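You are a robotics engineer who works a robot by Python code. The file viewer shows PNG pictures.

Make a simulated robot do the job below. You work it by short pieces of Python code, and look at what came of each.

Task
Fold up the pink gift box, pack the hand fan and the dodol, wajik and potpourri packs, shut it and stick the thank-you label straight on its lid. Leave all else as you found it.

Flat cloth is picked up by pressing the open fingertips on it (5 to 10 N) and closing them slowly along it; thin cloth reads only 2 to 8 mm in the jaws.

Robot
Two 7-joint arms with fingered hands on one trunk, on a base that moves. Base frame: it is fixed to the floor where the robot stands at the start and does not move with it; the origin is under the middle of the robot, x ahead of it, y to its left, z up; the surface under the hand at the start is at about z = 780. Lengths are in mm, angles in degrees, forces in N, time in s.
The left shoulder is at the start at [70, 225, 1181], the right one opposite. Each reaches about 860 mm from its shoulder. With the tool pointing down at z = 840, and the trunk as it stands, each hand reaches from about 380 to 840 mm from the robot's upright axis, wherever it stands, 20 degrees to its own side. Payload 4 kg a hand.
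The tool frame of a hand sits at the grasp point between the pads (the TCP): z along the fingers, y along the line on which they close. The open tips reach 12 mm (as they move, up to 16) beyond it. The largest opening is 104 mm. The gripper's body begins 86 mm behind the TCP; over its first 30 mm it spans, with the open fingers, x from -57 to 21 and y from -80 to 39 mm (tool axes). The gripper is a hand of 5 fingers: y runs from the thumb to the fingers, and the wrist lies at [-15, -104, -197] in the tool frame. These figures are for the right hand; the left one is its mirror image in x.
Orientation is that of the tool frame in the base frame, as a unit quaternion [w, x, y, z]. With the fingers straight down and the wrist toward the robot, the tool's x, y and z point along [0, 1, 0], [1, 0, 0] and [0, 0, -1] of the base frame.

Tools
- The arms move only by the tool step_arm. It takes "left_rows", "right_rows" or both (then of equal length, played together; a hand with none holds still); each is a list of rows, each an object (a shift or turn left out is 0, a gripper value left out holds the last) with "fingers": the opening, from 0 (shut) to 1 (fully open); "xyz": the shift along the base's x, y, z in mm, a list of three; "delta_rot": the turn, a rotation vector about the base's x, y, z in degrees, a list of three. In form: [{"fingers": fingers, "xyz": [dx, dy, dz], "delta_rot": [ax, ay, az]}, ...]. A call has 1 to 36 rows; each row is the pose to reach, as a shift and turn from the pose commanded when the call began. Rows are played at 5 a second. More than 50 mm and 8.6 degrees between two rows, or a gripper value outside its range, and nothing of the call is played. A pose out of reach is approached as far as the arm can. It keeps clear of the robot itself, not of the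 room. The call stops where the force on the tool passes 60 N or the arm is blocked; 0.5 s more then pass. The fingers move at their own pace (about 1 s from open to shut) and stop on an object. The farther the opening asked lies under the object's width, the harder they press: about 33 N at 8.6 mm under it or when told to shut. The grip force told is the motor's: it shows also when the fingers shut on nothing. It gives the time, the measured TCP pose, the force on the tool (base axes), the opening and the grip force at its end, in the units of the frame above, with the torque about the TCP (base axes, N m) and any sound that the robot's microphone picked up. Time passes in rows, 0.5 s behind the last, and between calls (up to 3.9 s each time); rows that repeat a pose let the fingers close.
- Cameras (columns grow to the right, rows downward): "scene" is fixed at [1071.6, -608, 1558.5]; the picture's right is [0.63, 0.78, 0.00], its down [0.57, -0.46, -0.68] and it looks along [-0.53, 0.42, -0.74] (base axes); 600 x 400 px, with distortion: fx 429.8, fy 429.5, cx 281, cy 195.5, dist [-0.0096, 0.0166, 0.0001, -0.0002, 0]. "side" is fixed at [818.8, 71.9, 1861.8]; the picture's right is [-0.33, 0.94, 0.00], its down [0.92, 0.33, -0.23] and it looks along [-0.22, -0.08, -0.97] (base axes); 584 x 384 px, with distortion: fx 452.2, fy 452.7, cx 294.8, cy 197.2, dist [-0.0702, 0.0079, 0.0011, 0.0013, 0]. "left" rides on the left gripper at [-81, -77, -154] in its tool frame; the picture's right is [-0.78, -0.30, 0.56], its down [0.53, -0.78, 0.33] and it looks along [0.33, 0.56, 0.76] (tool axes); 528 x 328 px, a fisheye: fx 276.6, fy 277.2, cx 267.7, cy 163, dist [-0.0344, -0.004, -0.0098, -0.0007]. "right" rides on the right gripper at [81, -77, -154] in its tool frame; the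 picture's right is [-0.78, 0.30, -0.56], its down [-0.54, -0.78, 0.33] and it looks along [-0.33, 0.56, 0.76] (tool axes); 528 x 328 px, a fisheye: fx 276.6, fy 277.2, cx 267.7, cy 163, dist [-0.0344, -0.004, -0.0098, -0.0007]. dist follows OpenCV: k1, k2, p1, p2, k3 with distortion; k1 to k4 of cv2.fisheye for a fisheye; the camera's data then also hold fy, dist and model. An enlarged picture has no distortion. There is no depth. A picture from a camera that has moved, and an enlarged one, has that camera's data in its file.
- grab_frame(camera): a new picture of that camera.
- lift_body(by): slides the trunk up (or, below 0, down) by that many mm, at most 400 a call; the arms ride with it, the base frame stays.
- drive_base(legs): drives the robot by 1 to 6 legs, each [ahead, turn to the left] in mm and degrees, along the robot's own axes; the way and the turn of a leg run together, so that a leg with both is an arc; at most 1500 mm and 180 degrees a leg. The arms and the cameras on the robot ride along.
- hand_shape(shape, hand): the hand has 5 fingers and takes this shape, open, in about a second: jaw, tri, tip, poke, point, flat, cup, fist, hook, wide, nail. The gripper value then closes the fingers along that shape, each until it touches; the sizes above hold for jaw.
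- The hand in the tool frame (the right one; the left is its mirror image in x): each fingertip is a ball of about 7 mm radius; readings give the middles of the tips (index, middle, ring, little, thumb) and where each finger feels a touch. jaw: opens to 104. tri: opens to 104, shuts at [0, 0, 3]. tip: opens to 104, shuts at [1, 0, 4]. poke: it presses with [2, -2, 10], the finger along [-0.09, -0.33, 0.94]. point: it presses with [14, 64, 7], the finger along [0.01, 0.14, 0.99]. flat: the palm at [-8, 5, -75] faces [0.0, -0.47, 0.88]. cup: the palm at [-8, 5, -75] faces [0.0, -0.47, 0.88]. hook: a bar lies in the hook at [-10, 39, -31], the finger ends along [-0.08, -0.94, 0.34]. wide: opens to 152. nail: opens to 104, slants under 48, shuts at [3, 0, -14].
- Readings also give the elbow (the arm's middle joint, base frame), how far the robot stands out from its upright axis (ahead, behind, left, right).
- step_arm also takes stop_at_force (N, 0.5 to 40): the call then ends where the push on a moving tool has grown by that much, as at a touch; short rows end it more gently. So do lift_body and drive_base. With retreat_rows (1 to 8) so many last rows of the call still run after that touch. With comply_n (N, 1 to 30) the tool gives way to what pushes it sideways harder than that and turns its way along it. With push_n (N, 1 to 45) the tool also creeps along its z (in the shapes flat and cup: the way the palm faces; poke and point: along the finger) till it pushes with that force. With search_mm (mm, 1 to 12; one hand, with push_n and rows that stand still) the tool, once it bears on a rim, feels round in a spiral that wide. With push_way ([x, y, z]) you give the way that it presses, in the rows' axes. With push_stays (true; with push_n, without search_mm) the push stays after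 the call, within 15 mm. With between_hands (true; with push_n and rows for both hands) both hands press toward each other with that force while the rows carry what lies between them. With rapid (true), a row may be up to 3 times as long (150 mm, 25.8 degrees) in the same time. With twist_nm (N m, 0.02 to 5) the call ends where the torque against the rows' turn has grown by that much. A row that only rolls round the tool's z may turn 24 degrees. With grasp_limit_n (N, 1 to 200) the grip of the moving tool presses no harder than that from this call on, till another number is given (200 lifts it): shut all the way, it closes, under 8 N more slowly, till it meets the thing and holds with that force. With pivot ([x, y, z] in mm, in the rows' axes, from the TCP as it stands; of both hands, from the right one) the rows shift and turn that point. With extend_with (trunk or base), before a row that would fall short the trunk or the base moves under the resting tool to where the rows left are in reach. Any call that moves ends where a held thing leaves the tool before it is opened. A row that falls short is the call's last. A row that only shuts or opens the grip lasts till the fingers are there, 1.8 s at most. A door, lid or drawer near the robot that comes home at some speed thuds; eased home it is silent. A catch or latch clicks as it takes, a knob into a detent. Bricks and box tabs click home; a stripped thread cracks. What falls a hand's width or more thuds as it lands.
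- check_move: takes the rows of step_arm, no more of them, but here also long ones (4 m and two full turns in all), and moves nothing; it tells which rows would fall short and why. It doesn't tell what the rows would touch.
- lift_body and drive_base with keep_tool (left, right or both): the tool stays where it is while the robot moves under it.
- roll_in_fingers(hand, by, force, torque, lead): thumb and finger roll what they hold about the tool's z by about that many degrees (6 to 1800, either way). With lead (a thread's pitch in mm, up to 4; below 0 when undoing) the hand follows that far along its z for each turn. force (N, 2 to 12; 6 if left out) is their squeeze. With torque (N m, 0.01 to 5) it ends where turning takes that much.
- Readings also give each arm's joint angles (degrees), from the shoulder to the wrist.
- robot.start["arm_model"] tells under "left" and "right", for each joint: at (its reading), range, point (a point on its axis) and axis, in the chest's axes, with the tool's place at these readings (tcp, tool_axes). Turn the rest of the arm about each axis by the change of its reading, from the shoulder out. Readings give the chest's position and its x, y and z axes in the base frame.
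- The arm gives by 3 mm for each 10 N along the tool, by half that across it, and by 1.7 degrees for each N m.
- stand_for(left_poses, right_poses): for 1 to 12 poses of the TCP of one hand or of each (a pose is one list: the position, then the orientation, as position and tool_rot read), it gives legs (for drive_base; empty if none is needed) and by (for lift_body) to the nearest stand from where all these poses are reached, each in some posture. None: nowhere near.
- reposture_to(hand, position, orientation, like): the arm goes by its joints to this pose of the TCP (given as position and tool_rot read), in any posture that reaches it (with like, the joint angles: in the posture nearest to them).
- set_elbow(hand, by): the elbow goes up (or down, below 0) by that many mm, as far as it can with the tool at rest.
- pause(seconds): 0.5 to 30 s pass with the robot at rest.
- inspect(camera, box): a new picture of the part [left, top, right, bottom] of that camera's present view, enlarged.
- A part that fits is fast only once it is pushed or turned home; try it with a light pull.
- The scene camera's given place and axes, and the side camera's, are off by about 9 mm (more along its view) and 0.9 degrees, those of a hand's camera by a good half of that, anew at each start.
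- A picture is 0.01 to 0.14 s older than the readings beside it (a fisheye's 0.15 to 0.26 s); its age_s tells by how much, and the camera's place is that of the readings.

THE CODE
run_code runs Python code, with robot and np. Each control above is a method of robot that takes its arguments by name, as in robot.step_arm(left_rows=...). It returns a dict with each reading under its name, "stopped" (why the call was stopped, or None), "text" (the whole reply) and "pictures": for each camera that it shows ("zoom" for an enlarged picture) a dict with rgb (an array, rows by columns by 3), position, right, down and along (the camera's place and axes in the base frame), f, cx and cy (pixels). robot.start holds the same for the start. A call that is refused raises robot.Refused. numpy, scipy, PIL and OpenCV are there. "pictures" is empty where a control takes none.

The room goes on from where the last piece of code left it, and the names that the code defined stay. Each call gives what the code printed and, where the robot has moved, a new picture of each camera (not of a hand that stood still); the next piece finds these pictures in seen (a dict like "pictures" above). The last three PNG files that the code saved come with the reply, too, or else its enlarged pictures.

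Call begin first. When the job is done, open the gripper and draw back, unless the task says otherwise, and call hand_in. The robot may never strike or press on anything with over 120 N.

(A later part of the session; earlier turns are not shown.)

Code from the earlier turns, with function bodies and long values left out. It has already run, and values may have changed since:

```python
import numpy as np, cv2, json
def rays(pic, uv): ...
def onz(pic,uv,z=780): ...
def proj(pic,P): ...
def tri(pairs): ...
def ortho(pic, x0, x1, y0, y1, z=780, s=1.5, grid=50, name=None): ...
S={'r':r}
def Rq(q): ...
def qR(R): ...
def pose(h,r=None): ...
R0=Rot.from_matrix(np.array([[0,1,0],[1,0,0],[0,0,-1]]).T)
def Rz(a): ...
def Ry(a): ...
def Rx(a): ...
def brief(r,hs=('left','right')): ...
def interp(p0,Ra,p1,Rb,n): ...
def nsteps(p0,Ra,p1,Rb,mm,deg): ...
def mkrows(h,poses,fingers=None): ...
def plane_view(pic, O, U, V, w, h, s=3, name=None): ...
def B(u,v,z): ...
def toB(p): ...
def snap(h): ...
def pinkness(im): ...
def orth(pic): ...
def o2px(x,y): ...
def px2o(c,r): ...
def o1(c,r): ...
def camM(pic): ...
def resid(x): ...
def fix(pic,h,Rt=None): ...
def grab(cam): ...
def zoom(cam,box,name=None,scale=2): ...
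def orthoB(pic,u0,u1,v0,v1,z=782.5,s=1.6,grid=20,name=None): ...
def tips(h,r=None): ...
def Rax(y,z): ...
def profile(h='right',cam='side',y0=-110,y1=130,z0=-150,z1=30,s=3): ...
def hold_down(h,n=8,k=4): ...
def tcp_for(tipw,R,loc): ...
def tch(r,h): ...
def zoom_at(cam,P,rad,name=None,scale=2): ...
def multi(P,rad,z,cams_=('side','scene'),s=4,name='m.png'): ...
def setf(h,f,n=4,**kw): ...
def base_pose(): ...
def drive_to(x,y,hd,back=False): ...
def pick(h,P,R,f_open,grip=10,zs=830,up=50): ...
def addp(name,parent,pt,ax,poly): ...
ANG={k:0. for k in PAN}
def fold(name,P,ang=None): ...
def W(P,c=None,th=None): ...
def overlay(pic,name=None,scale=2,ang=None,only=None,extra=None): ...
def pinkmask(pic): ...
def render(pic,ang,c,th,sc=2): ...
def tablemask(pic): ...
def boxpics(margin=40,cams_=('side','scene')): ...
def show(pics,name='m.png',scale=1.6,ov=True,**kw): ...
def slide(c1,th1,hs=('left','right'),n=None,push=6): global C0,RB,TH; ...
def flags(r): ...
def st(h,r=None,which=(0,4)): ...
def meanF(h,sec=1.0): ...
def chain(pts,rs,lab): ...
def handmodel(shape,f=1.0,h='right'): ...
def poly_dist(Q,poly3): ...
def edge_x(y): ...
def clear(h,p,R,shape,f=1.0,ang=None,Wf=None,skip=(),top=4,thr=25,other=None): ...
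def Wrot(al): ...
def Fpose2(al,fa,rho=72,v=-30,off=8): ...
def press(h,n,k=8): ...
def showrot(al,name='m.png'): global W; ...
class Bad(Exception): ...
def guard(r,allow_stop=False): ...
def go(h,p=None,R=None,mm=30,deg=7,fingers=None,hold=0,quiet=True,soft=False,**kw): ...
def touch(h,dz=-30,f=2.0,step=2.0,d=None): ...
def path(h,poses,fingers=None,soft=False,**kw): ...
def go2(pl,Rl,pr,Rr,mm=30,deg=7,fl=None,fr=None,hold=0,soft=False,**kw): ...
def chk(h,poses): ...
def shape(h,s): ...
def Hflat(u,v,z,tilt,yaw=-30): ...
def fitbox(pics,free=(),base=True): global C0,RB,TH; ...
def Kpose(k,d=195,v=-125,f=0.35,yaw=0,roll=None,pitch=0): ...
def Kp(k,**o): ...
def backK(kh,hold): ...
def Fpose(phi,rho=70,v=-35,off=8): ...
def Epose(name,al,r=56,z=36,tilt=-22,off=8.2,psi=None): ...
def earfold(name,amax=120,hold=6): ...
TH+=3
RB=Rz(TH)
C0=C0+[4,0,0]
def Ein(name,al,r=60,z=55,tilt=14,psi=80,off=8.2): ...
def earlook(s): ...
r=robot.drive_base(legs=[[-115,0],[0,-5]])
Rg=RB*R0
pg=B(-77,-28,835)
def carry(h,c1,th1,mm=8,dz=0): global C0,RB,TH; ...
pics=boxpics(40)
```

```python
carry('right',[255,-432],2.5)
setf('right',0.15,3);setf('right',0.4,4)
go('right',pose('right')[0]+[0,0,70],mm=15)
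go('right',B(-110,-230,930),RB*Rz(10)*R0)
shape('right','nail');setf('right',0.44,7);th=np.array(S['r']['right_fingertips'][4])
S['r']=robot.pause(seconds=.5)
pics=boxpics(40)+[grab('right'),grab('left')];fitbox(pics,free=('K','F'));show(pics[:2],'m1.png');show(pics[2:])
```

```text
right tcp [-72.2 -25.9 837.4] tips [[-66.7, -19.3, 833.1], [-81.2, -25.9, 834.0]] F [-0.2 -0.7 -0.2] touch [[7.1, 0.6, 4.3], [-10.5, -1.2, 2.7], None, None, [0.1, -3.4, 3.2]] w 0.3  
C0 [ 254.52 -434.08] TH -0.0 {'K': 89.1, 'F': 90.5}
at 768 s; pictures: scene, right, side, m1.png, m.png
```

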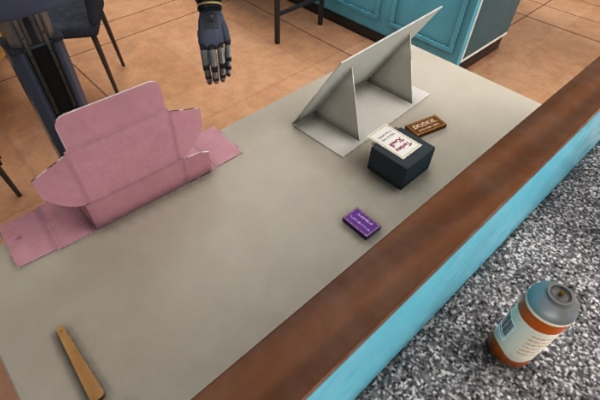

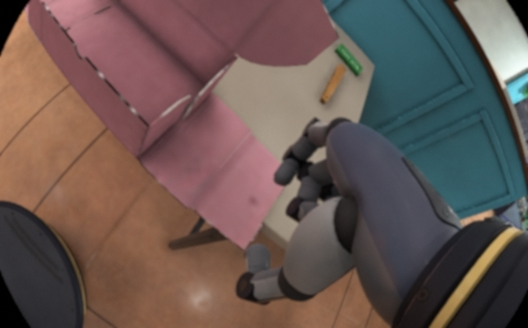

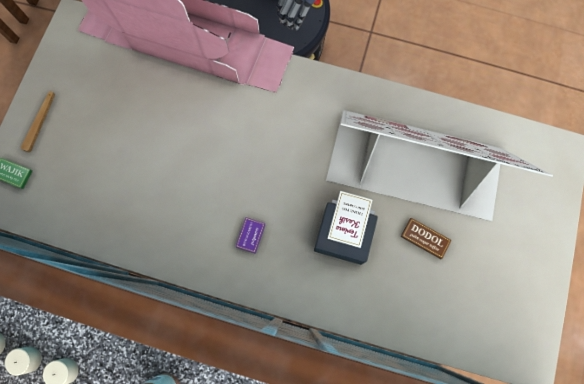

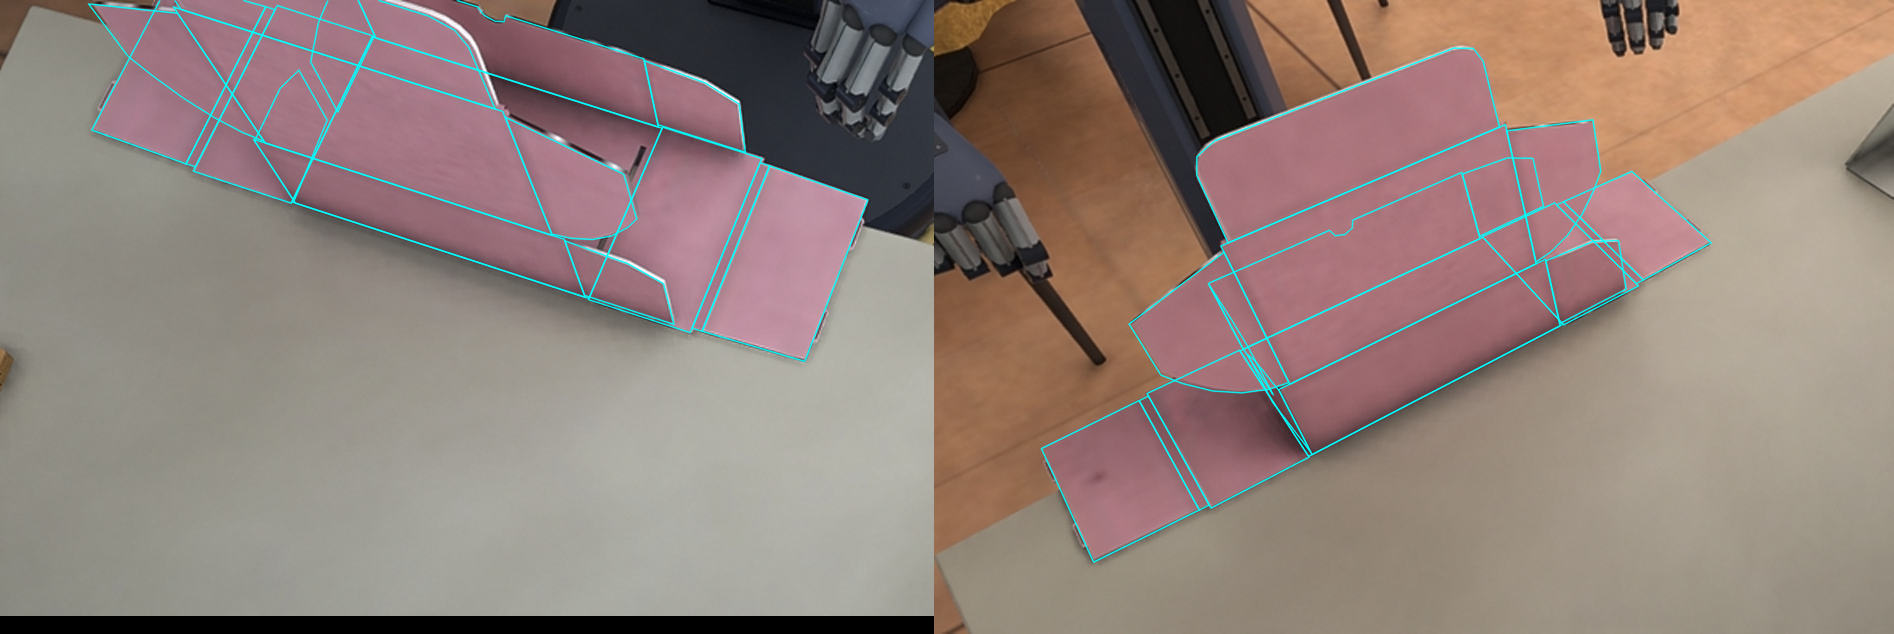

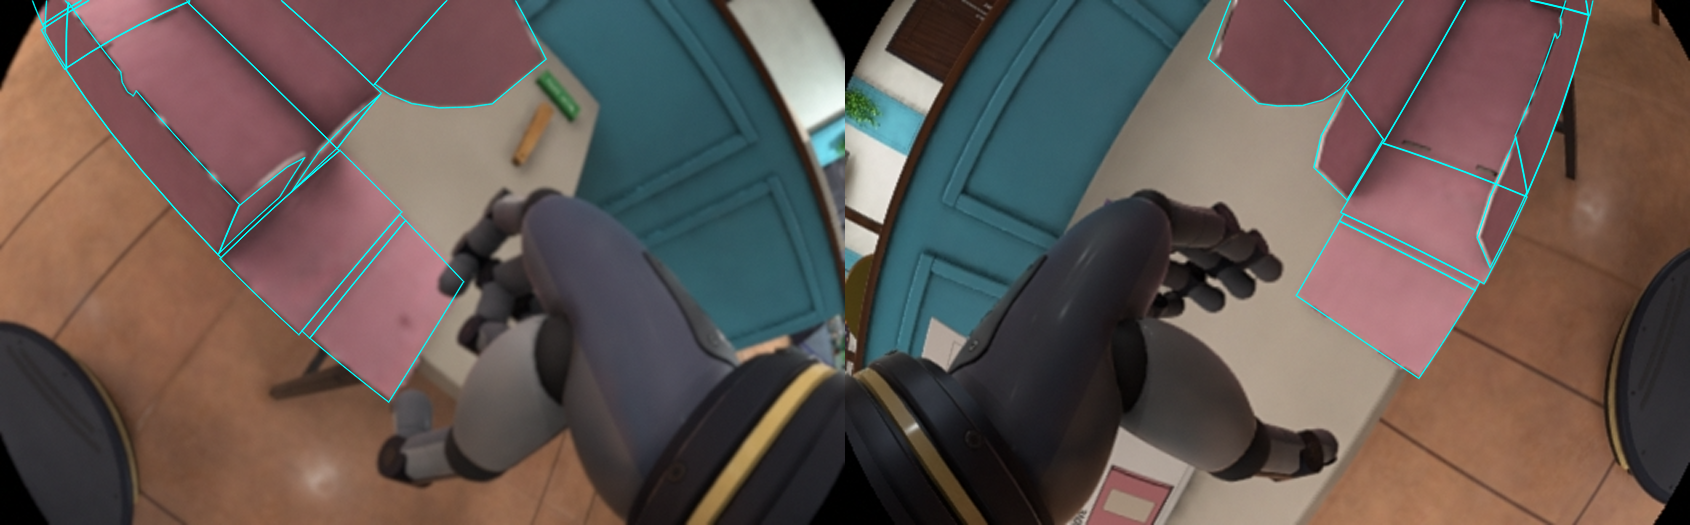

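```python
def Spose(s,o,i=0,rho=74,u=-50,off=8,psi=None,tilt=None):
    n='L' if s>0 else 'R';h='left' if s>0 else 'right'
    a=dict(ANG);a['o'+n]=o;a['s'+n]=i*0.7;a['i'+n]=i*0.3
    tip=W(fold('i'+n,[[u,s*(212+rho),-off]],a))[0];tot=o+i
    if tilt is None: tilt=np.interp(tot,[0,70,90,140],[-30,0,0,-15])
    if psi is None: psi=np.interp(tot,[0,60],[70,85])
    R=RB*Rz(-s*psi)*Ry(tilt)*R0
    return tcp_for(tip,R,th*[-s,1,1]),R
def sang(s,o,i):
    n='L' if s>0 else 'R';a=dict(ANG);a['o'+n]=o;a['s'+n]=i*0.7;a['i'+n]=i*0.3;return a
RLh=RB*Rz(-88)*R0;pLh=B(4,66,792)
print(chk('left',[(pLh+[0,0,130],RLh),(pLh,RLh)]))
seq=[(-2,0),(15,0),(45,0),(75,0),(90,0),(90,25),(90,45)]
for o,i in seq:
    p,R=Spose(-1,o,i,rho=70);print(o,i,clear('right',p,R,'nail',.44,sang(-1,max(o,0),i),skip=('thT',),other=('left',pLh,RLh,'jaw',.7)))
print(chk('right',[Spose(-1,-2,rho=100)]+[Spose(-1,o,i,rho=70) for o,i in seq]))
```

```text
every row is in reach
-2 0 [(3, 'iR', 'th1'), (14, 'table', 'ixT'), (18, 'sR', 'ixT'), (25, 'oR', 'ixT')]
15 0 [(1, 'iR', 'th2')]
45 0 [(3, 'iR', 'th2')]
75 0 [(5, 'iR', 'th2')]
90 0 [(6, 'iR', 'th2')]
90 25 [(7, 'iR', 'th2')]
90 45 [(6, 'iR', 'th2')]
every row is in reach
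at 768 s; pictures: scene, side
```

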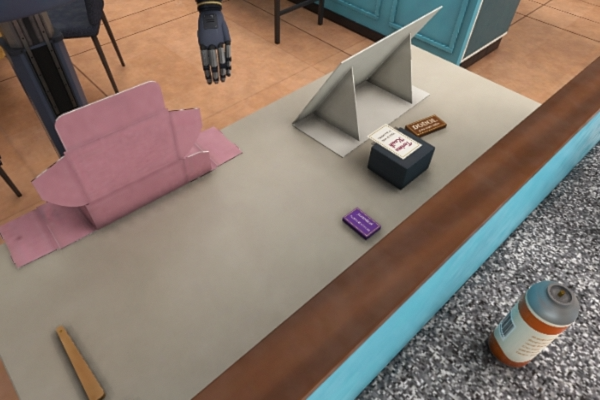

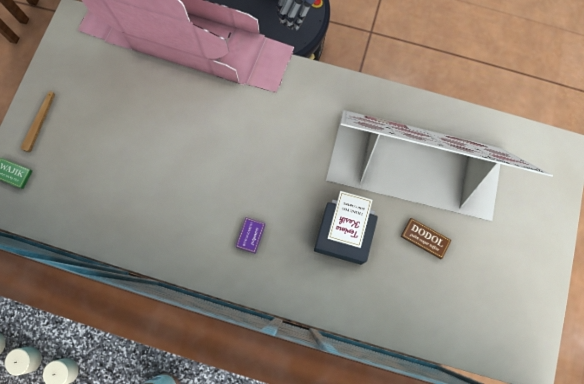

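```python
go('left',B(-70,120,930),RB*Rz(-70)*R0);go('left',B(-6,66,915),RLh);go('left',pLh+[0,0,9],RLh,mm=15,stop_at_force=3)
press('left',20,10)
p,R=Spose(-1,-2,rho=102);go('right',p+[0,0,90],R);go('right',p,R,mm=12,stop_at_force=2)
p,R=Spose(-1,-2,rho=73);go('right',p,R,mm=5,stop_at_force=2);st('right')
last=-2
for o in(25,60):
    path('right',[Spose(-1,a,rho=73) for a in np.linspace(last,o,10)]);last=o
    print(o,meanF('right',.5));st('right')
ANG['oR']=56;ANG['sR']=4;ANG['iR']=4
pics=boxpics(40)+[grab('right'),grab('left')];show(pics[:2],'m1.png');show(pics[2:])
```

```text
left tcp [  2.3  63.3 794.2] tips [[-1.7, 19.8, 789.9], [0.2, 108.7, 791.2]] F [-1.5  3.5 20.7] touch [[-9.8, 45.8, 11.4], [7.8, 42.8, 11.7], None, None, [-3.9, -50.4, 10.6]] w 72.2  
right tcp [ -38.1 -252.3  769.5] tips [[-32.3, -234.1, 796.2], [-50.8, -283.6, 766.4]] F [ 0.7 -0.9 -0.1] touch None w 44.4  
25 [ 0.39 -0.53 -0.95]
right tcp [ -41.2 -241.1  841.6] tips [[-36.4, -217.9, 864.3], [-49.7, -273.1, 845.4]] F [-0.2 -0.8 -0.3] touch [None, None, None, None, [1.6, -25.1, -18.6]] w 45.4  
60 [ 0.47 -0.93 -0.12]
right tcp [ -44.8 -178.6  910. ] tips [[-43.0, -149.8, 925.7], [-49.1, -210.8, 922.3]] F [0.3 0.2 0. ] touch [None, None, None, None, [2.2, -24.5, -16.8]] w 46.2
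at 797 s; pictures: scene, right, left, side, m1.png, m.png
```

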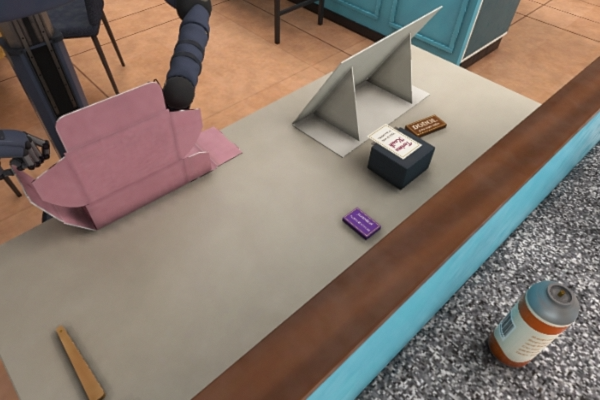

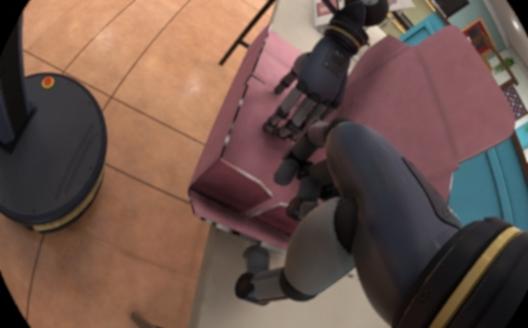

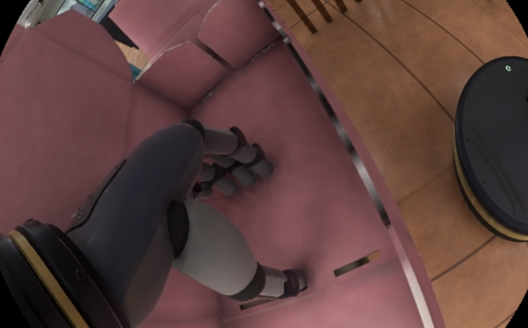

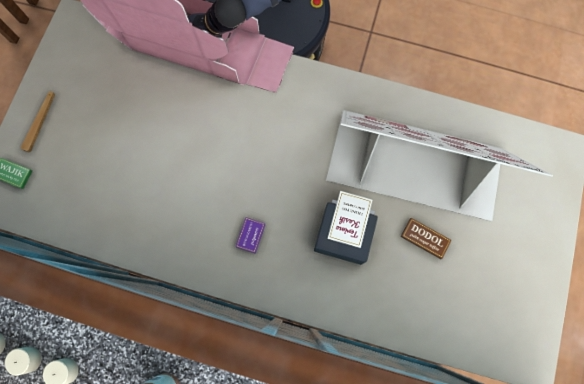

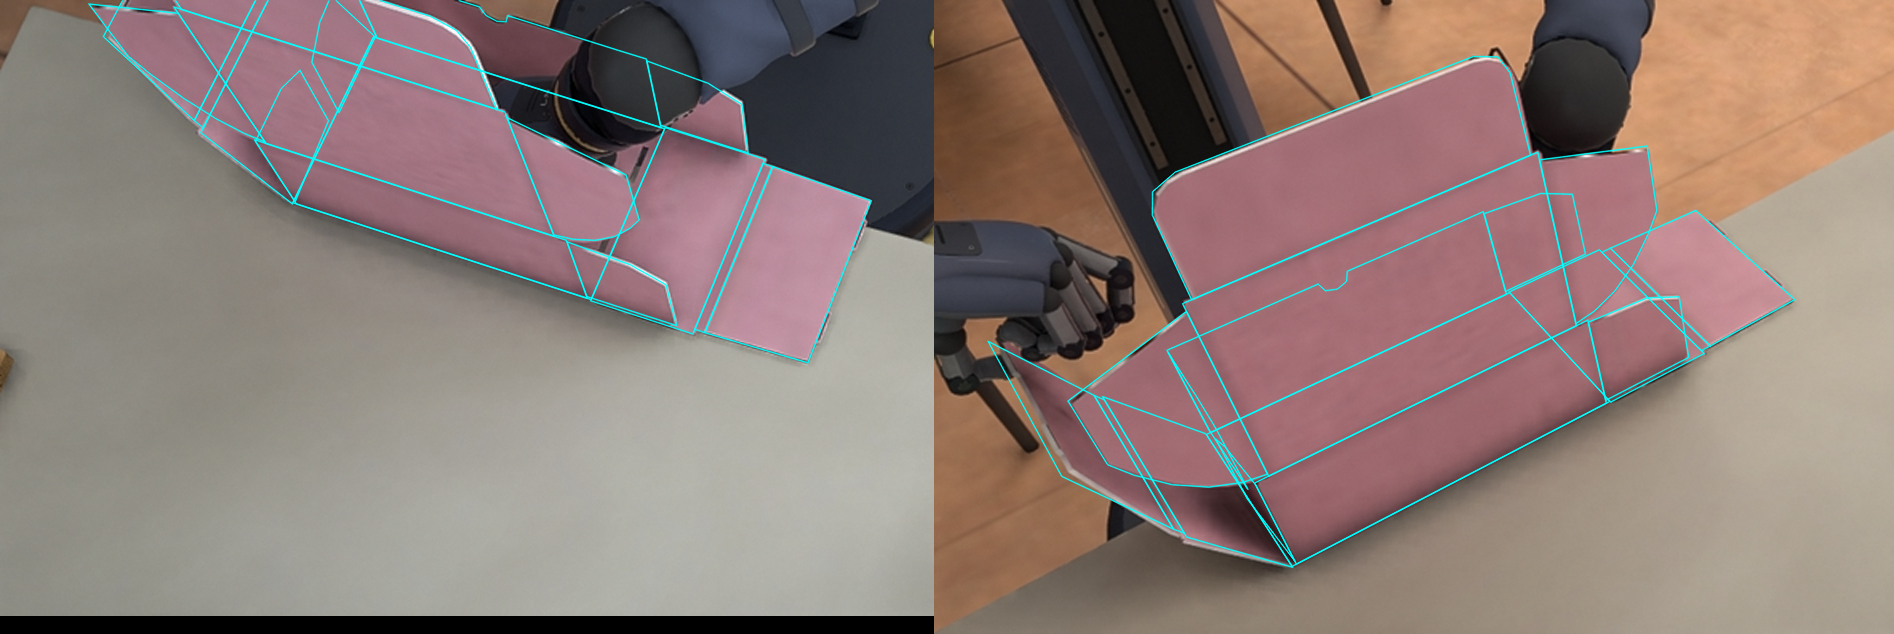

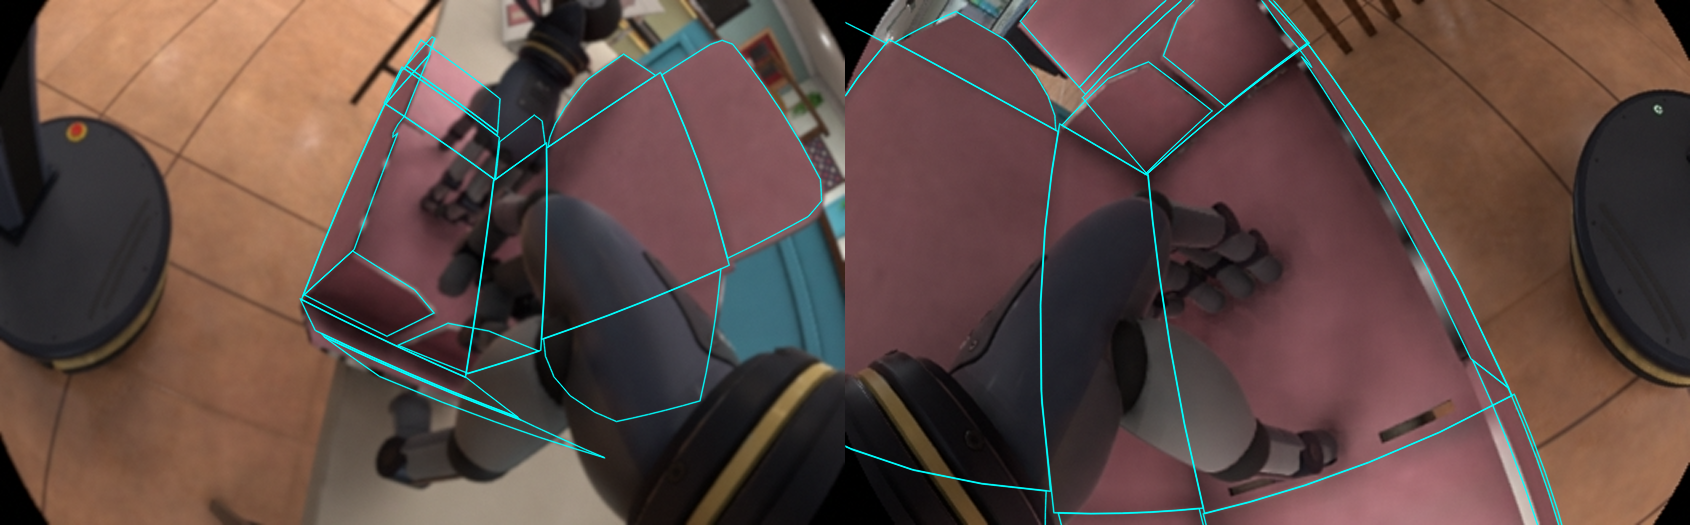

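```python
path('right',[Spose(-1,o,13,rho=69) for o in np.linspace(55,90,12)],stop_at_force=5);print(meanF('right',.5));st('right')
path('right',[Spose(-1,90,i,rho=69) for i in np.linspace(13,50,10)],stop_at_force=5);print(meanF('right',.5));st('right')
ANG.update(sang(-1,90,50))
pics=boxpics(40)+[grab('right'),grab('left')];show(pics[:2],'m1.png');show(pics[2:])
z=zoom_at('left',B(0,-115,850),85);z2=zoom_at('right',B(-60,-115,860),50);show([z,z2],'m2.png',ov=False)
```

```text
[ 0.52 -0.15 -0.09]
right tcp [-46.7 -81.1 929.7] tips [[-45.0, -52.2, 945.2], [-50.9, -113.3, 942.3]] F [-0.3 -0.6 -0.6] touch [None, None, None, None, [1.4, -24.2, -10.4]] w 46.3  
[-0.5  -1.27  0.77]
right tcp [-46.9 -36.7 915.4] tips [[-45.3, -11.5, 936.4], [-51.0, -69.6, 920.9]] F [-0.4 -1.7  0.7] touch [None, None, None, None, [-1.9, -24.5, -5.5]] w 44.9
at 805 s; pictures: scene, right, side, m1.png, m.png, m2.png
```

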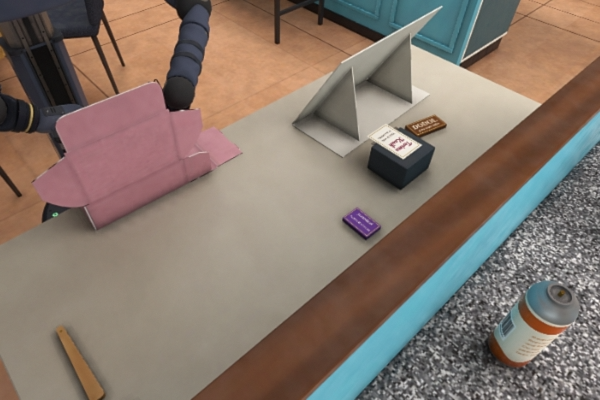

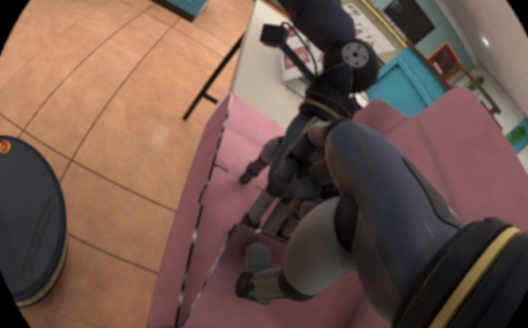

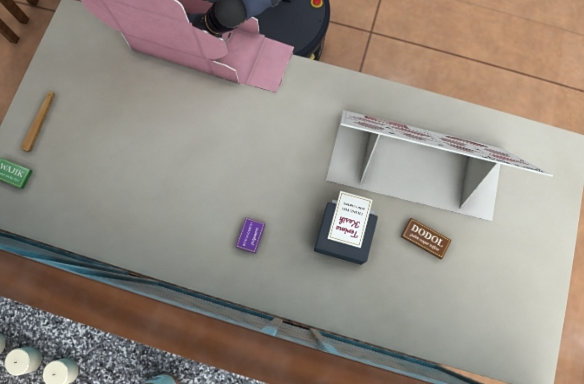

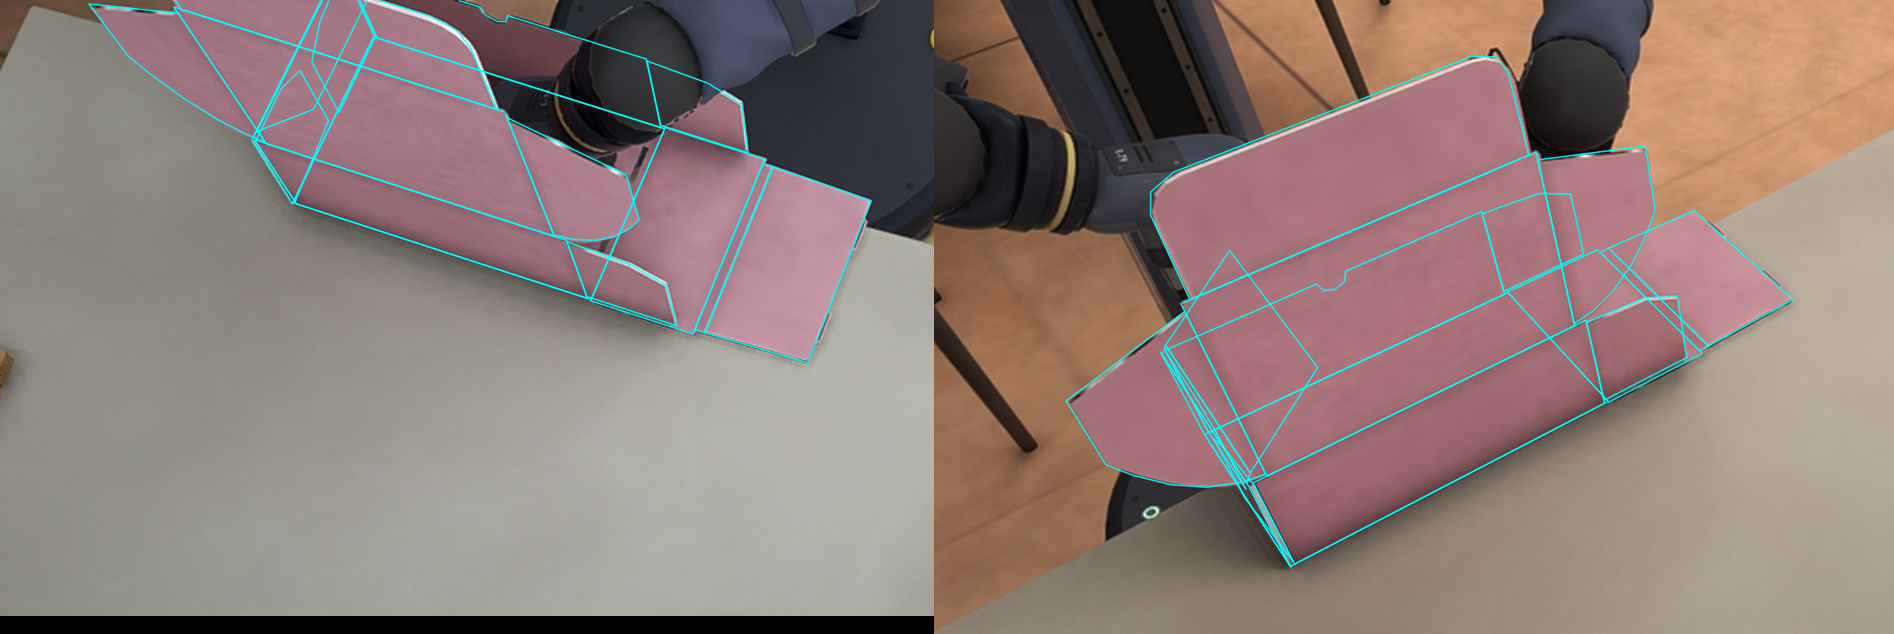

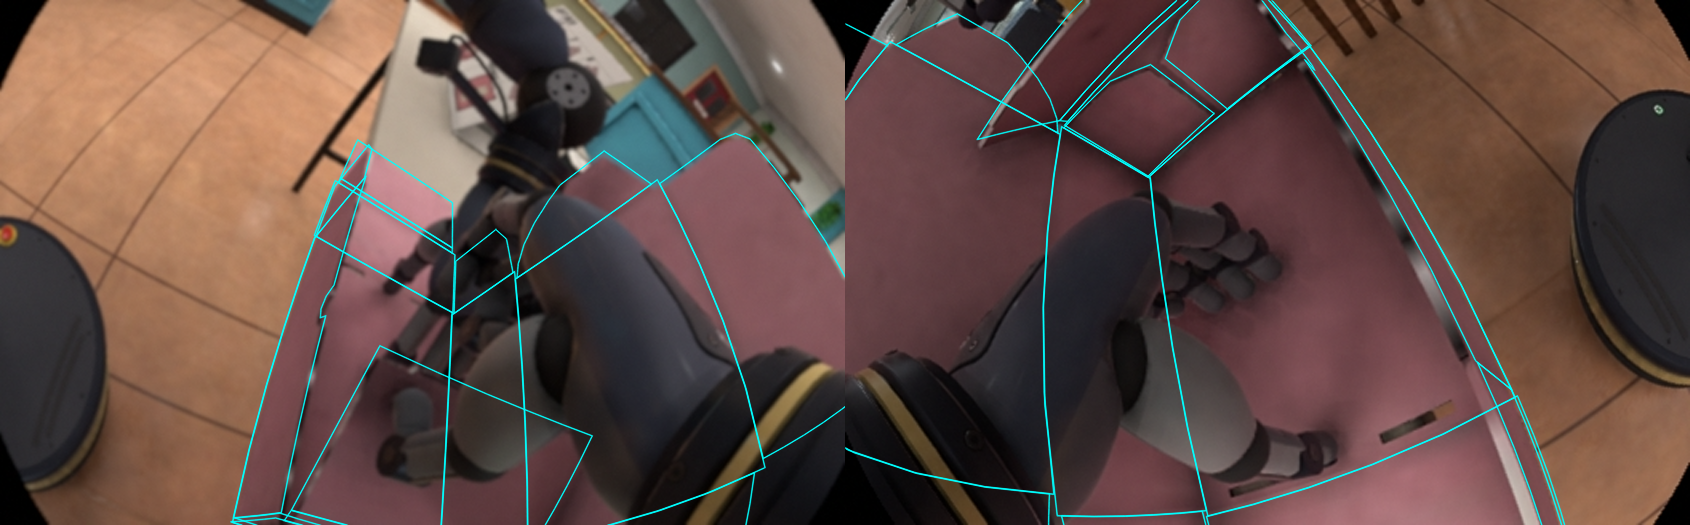

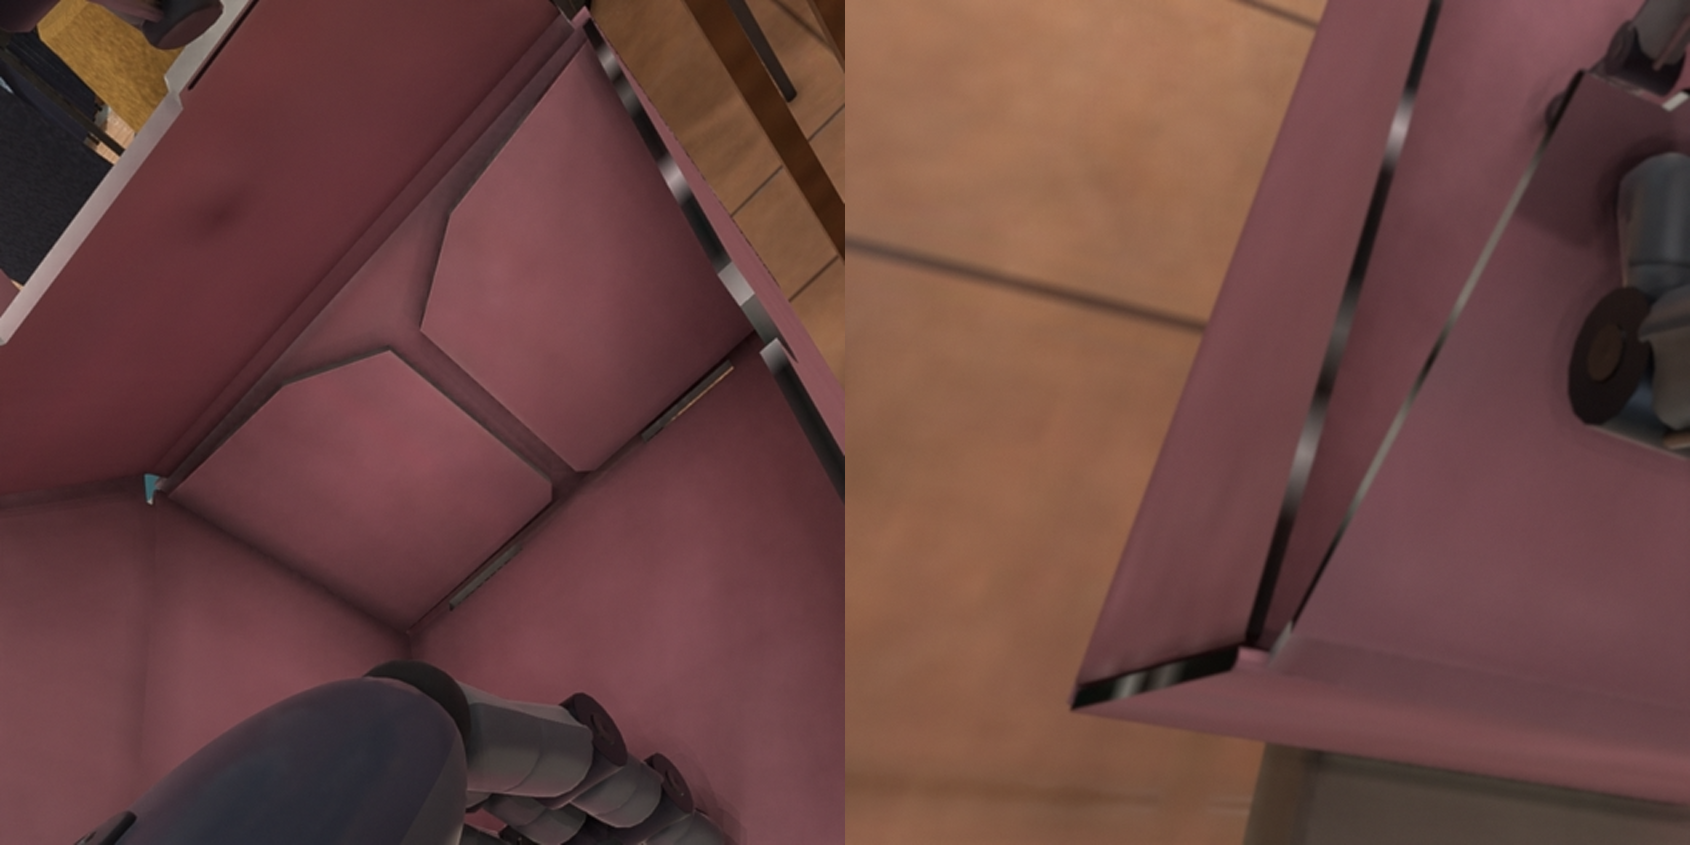

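```python
path('right',[Spose(-1,90,i,rho=69) for i in np.linspace(50,68,5)],stop_at_force=5);print(meanF('right',20))
path('right',[Spose(-1,90,i,rho=69) for i in np.linspace(68,25,8)]+[Spose(-1,o,25,rho=69) for o in np.linspace(87,66,6)]);print(meanF('right',1),tch(S['r'],'right'))
go('right',pose('right')[0]+RB.apply([0,-10,45]),mm=12)
go('right',B(-30,-240,950),RB*Rz(75)*Ry(-20)*R0)
shape('right','jaw');setf('right',0.8,5)
def jang(s,i,o=90):
    n='L' if s>0 else 'R';a=dict(ANG);a['o'+n]=o;a['s'+n]=min(90,.6*i);a['i'+n]=i-a['s'+n];return a
def Jpose(s,i,o=90,r=58,u=-4,zt=None,gap=0):
    n='L' if s>0 else 'R';a=jang(s,i,o)
    Pf=fold('i'+n,[[u,s*(212+r),-8.2]],a)[0]
    zt=zt or np.interp(i,[40,110,160,180],[58,48,32,28])
    Pt=fold('o'+n,[[u,s*(122+zt),-8.3-gap]],a)[0]
    d=Pf-Pt;L=np.linalg.norm(d);y=d/L;z=np.array([0,-s*y[2],s*y[1]]) 
    if z[2]>0: z=-z
    R=RB*Rax(y,z);f=float(np.clip((L-14)/104,0,1))
    return tcp_for(W(Pt),R,[0,-7-52*f,3]),R,f
pl,Rl=pose('left')
for i,o in[(35,72),(45,90),(70,90),(90,90),(120,90),(150,90),(180,90)]:
    p,R,f=Jpose(-1,i,o);print(i,o,round(f,2),R.apply([0,0,1]),clear('right',p,R,'jaw',f,jang(-1,i,o),skip=('thT','ixT','miT','riT'),other=('left',pl,Rl,'jaw',.7)),chk('right',[(p,R)])[:60])
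ANG.update(jang(-1,35,75))
pics=boxpics(40)+[grab('right'),grab('left')];show(pics[:2],'m1.png');show(pics[2:])
```

```text
[ 0.15 -0.18  1.  ]
[0.19 0.   0.22] None
35 72 0.75 [ 0.    0.99 -0.11] [(-23, 'table', 'wristT'), (7, 'iR', 'ix2'), (9, 'oR', 'th2'), (17, 'sR', 'th2')] right hand would fall short: row 1 (row 1: joint 6 at its en
45 90 0.75 [ 0.    0.86 -0.51] [(7, 'iR', 'ix2'), (8, 'oR', 'th2'), (11, 'eFR', 'th2'), (11, 'eKR', 'th2')] every row is in reach
70 90 0.73 [ 0.    0.69 -0.73] [(6, 'iR', 'ix2'), (7, 'oR', 'th2'), (10, 'eFR', 'th2'), (10, 'eKR', 'th2')] every row is in reach
90 90 0.68 [ 0.    0.52 -0.86] [(5, 'oR', 'th2'), (6, 'iR', 'ix2'), (8, 'eFR', 'th2'), (9, 'eKR', 'th2')] every row is in reach
120 90 0.56 [ 0.    0.25 -0.97] [(4, 'oR', 'th2'), (6, 'iR', 'ix2'), (7, 'eFR', 'th2'), (8, 'eKR', 'th2')] every row is in reach
150 90 0.37 [ 0.    0.01 -1.  ] [(3, 'oR', 'th2'), (6, 'eFR', 'th2'), (6, 'iR', 'ix2'), (7, 'eKR', 'th2')] every row is in reach
180 90 0.1 [-0.   -0.16 -0.99] [(3, 'oR', 'th2'), (4, 'iR', 'ix2'), (6, 'eFR', 'th2'), (6, 'eKR', 'th2')] every row is in reach
at 836 s; pictures: scene, right, side, m1.png, m.png
```

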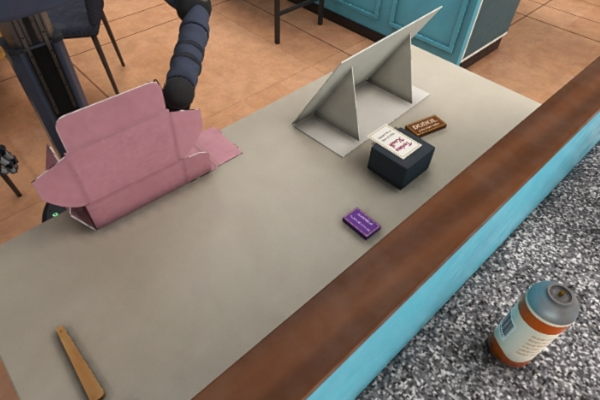

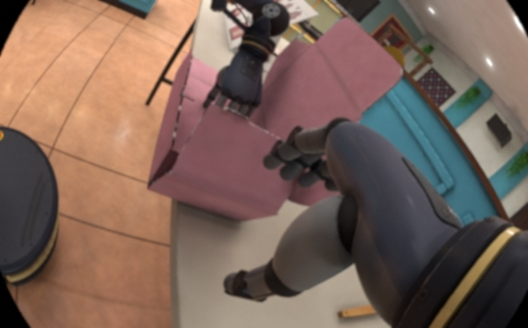

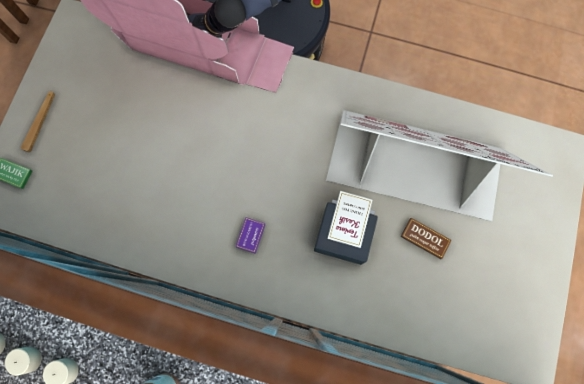

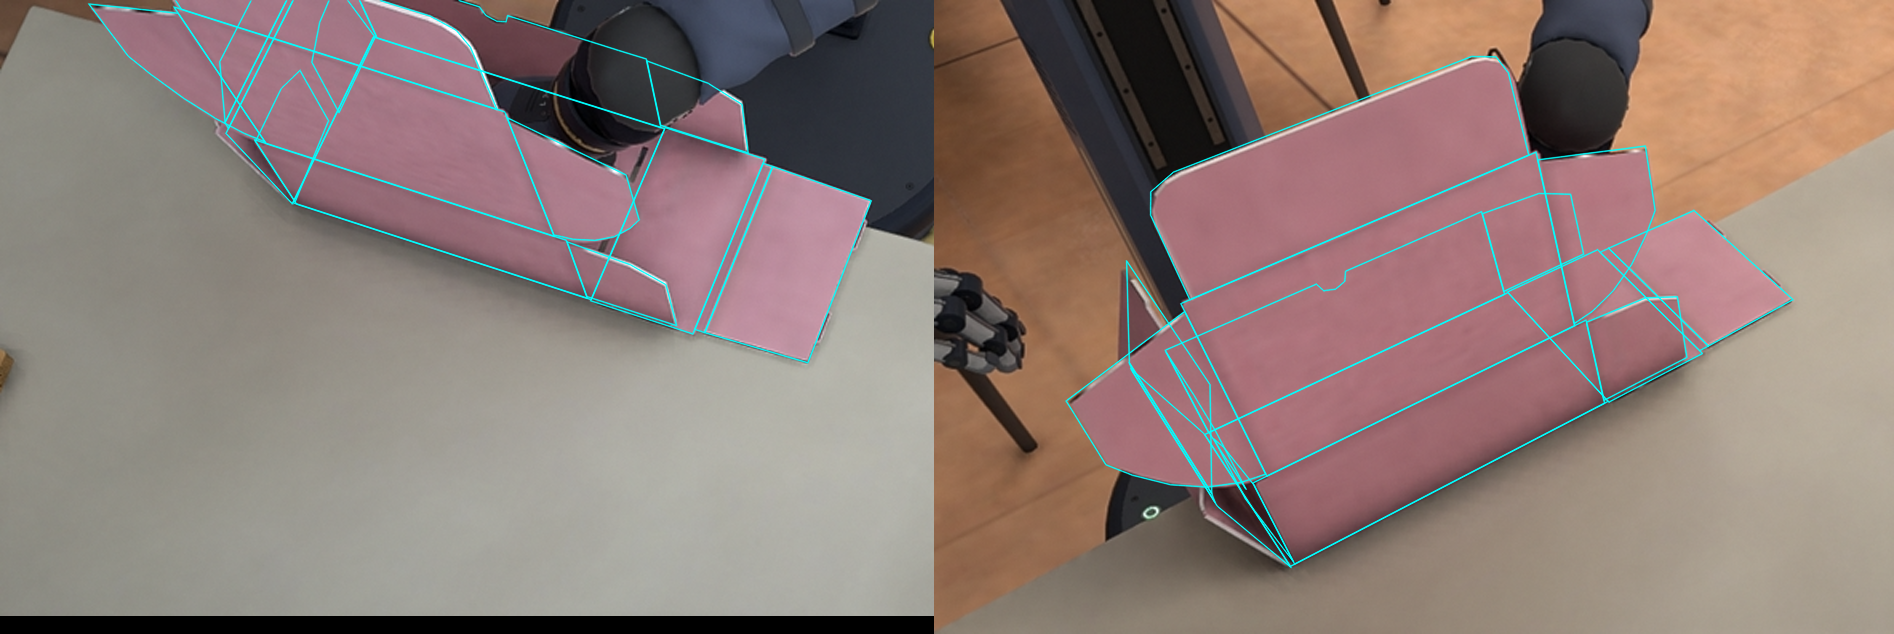

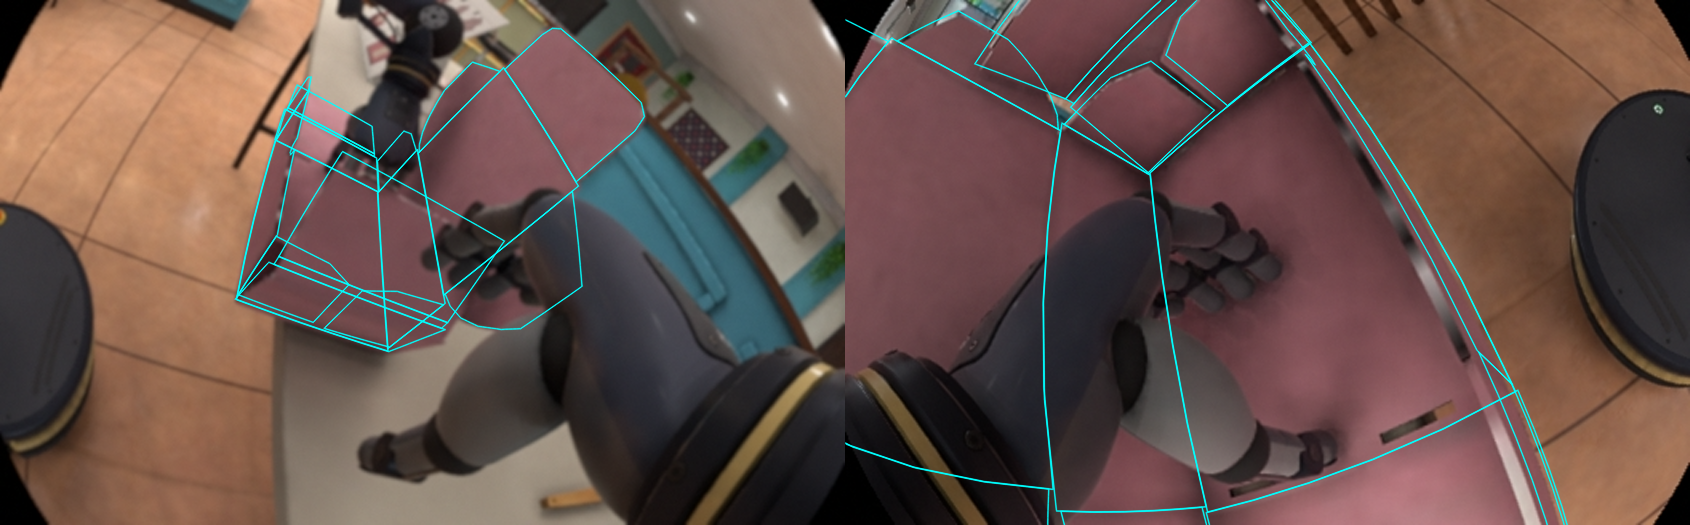

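```python
p,R,f=Jpose(-1,70,gap=1)
p0=p+RB.apply([0,-95,32])
print(clear('right',p0,R,'jaw',f,jang(-1,45,70)),chk('right',[(p0,R),(p,R)]))
go('right',p0,R,fingers=f,mm=20)
go('right',p,R,mm=5,stop_at_force=6);print(meanF('right',.5));st('right',which=(1,4))
J=[Jpose(-1,i) for i in np.linspace(76,106,6)]
path('right',[j[:2] for j in J],fingers=[j[2] for j in J],stop_at_force=7,grasp_limit_n=12,soft=True);st('right',which=(1,4));print(meanF('right',.5))
ANG.update(jang(-1,106))
z=zoom_at('left',B(0,-90,850),95);z2=zoom_at('right',B(-30,-95,850),85);show([z,z2],'m2.png',ov=False);show([z,z2],'m.png')
```

```text
[] every row is in reach
[ 0.   -0.87  0.62]
right tcp [  -5.  -100.7  870.5] tips [[5.9, -65.1, 898.6], [-5.4, -130.3, 837.7]] F [-0.2 -2.   0.1] touch [[5.5, 38.4, 9.5], None, None, None, [0.0, -38.8, 7.5]] w 76.1  
right tcp [ -3.3 -94.  847.1] tips [[8.0, -56.3, 857.8], [-4.0, -128.0, 830.4]] F [ 0.  -1.3  1.6] touch [[6.2, 32.3, 8.0], [-12.0, 35.7, 9.9], None, None, [-0.4, -33.2, 5.1]] w 61.4  
[ 0.62 -0.74  1.52]
at 845 s; pictures: scene, right, side, m2.png, m.png
```

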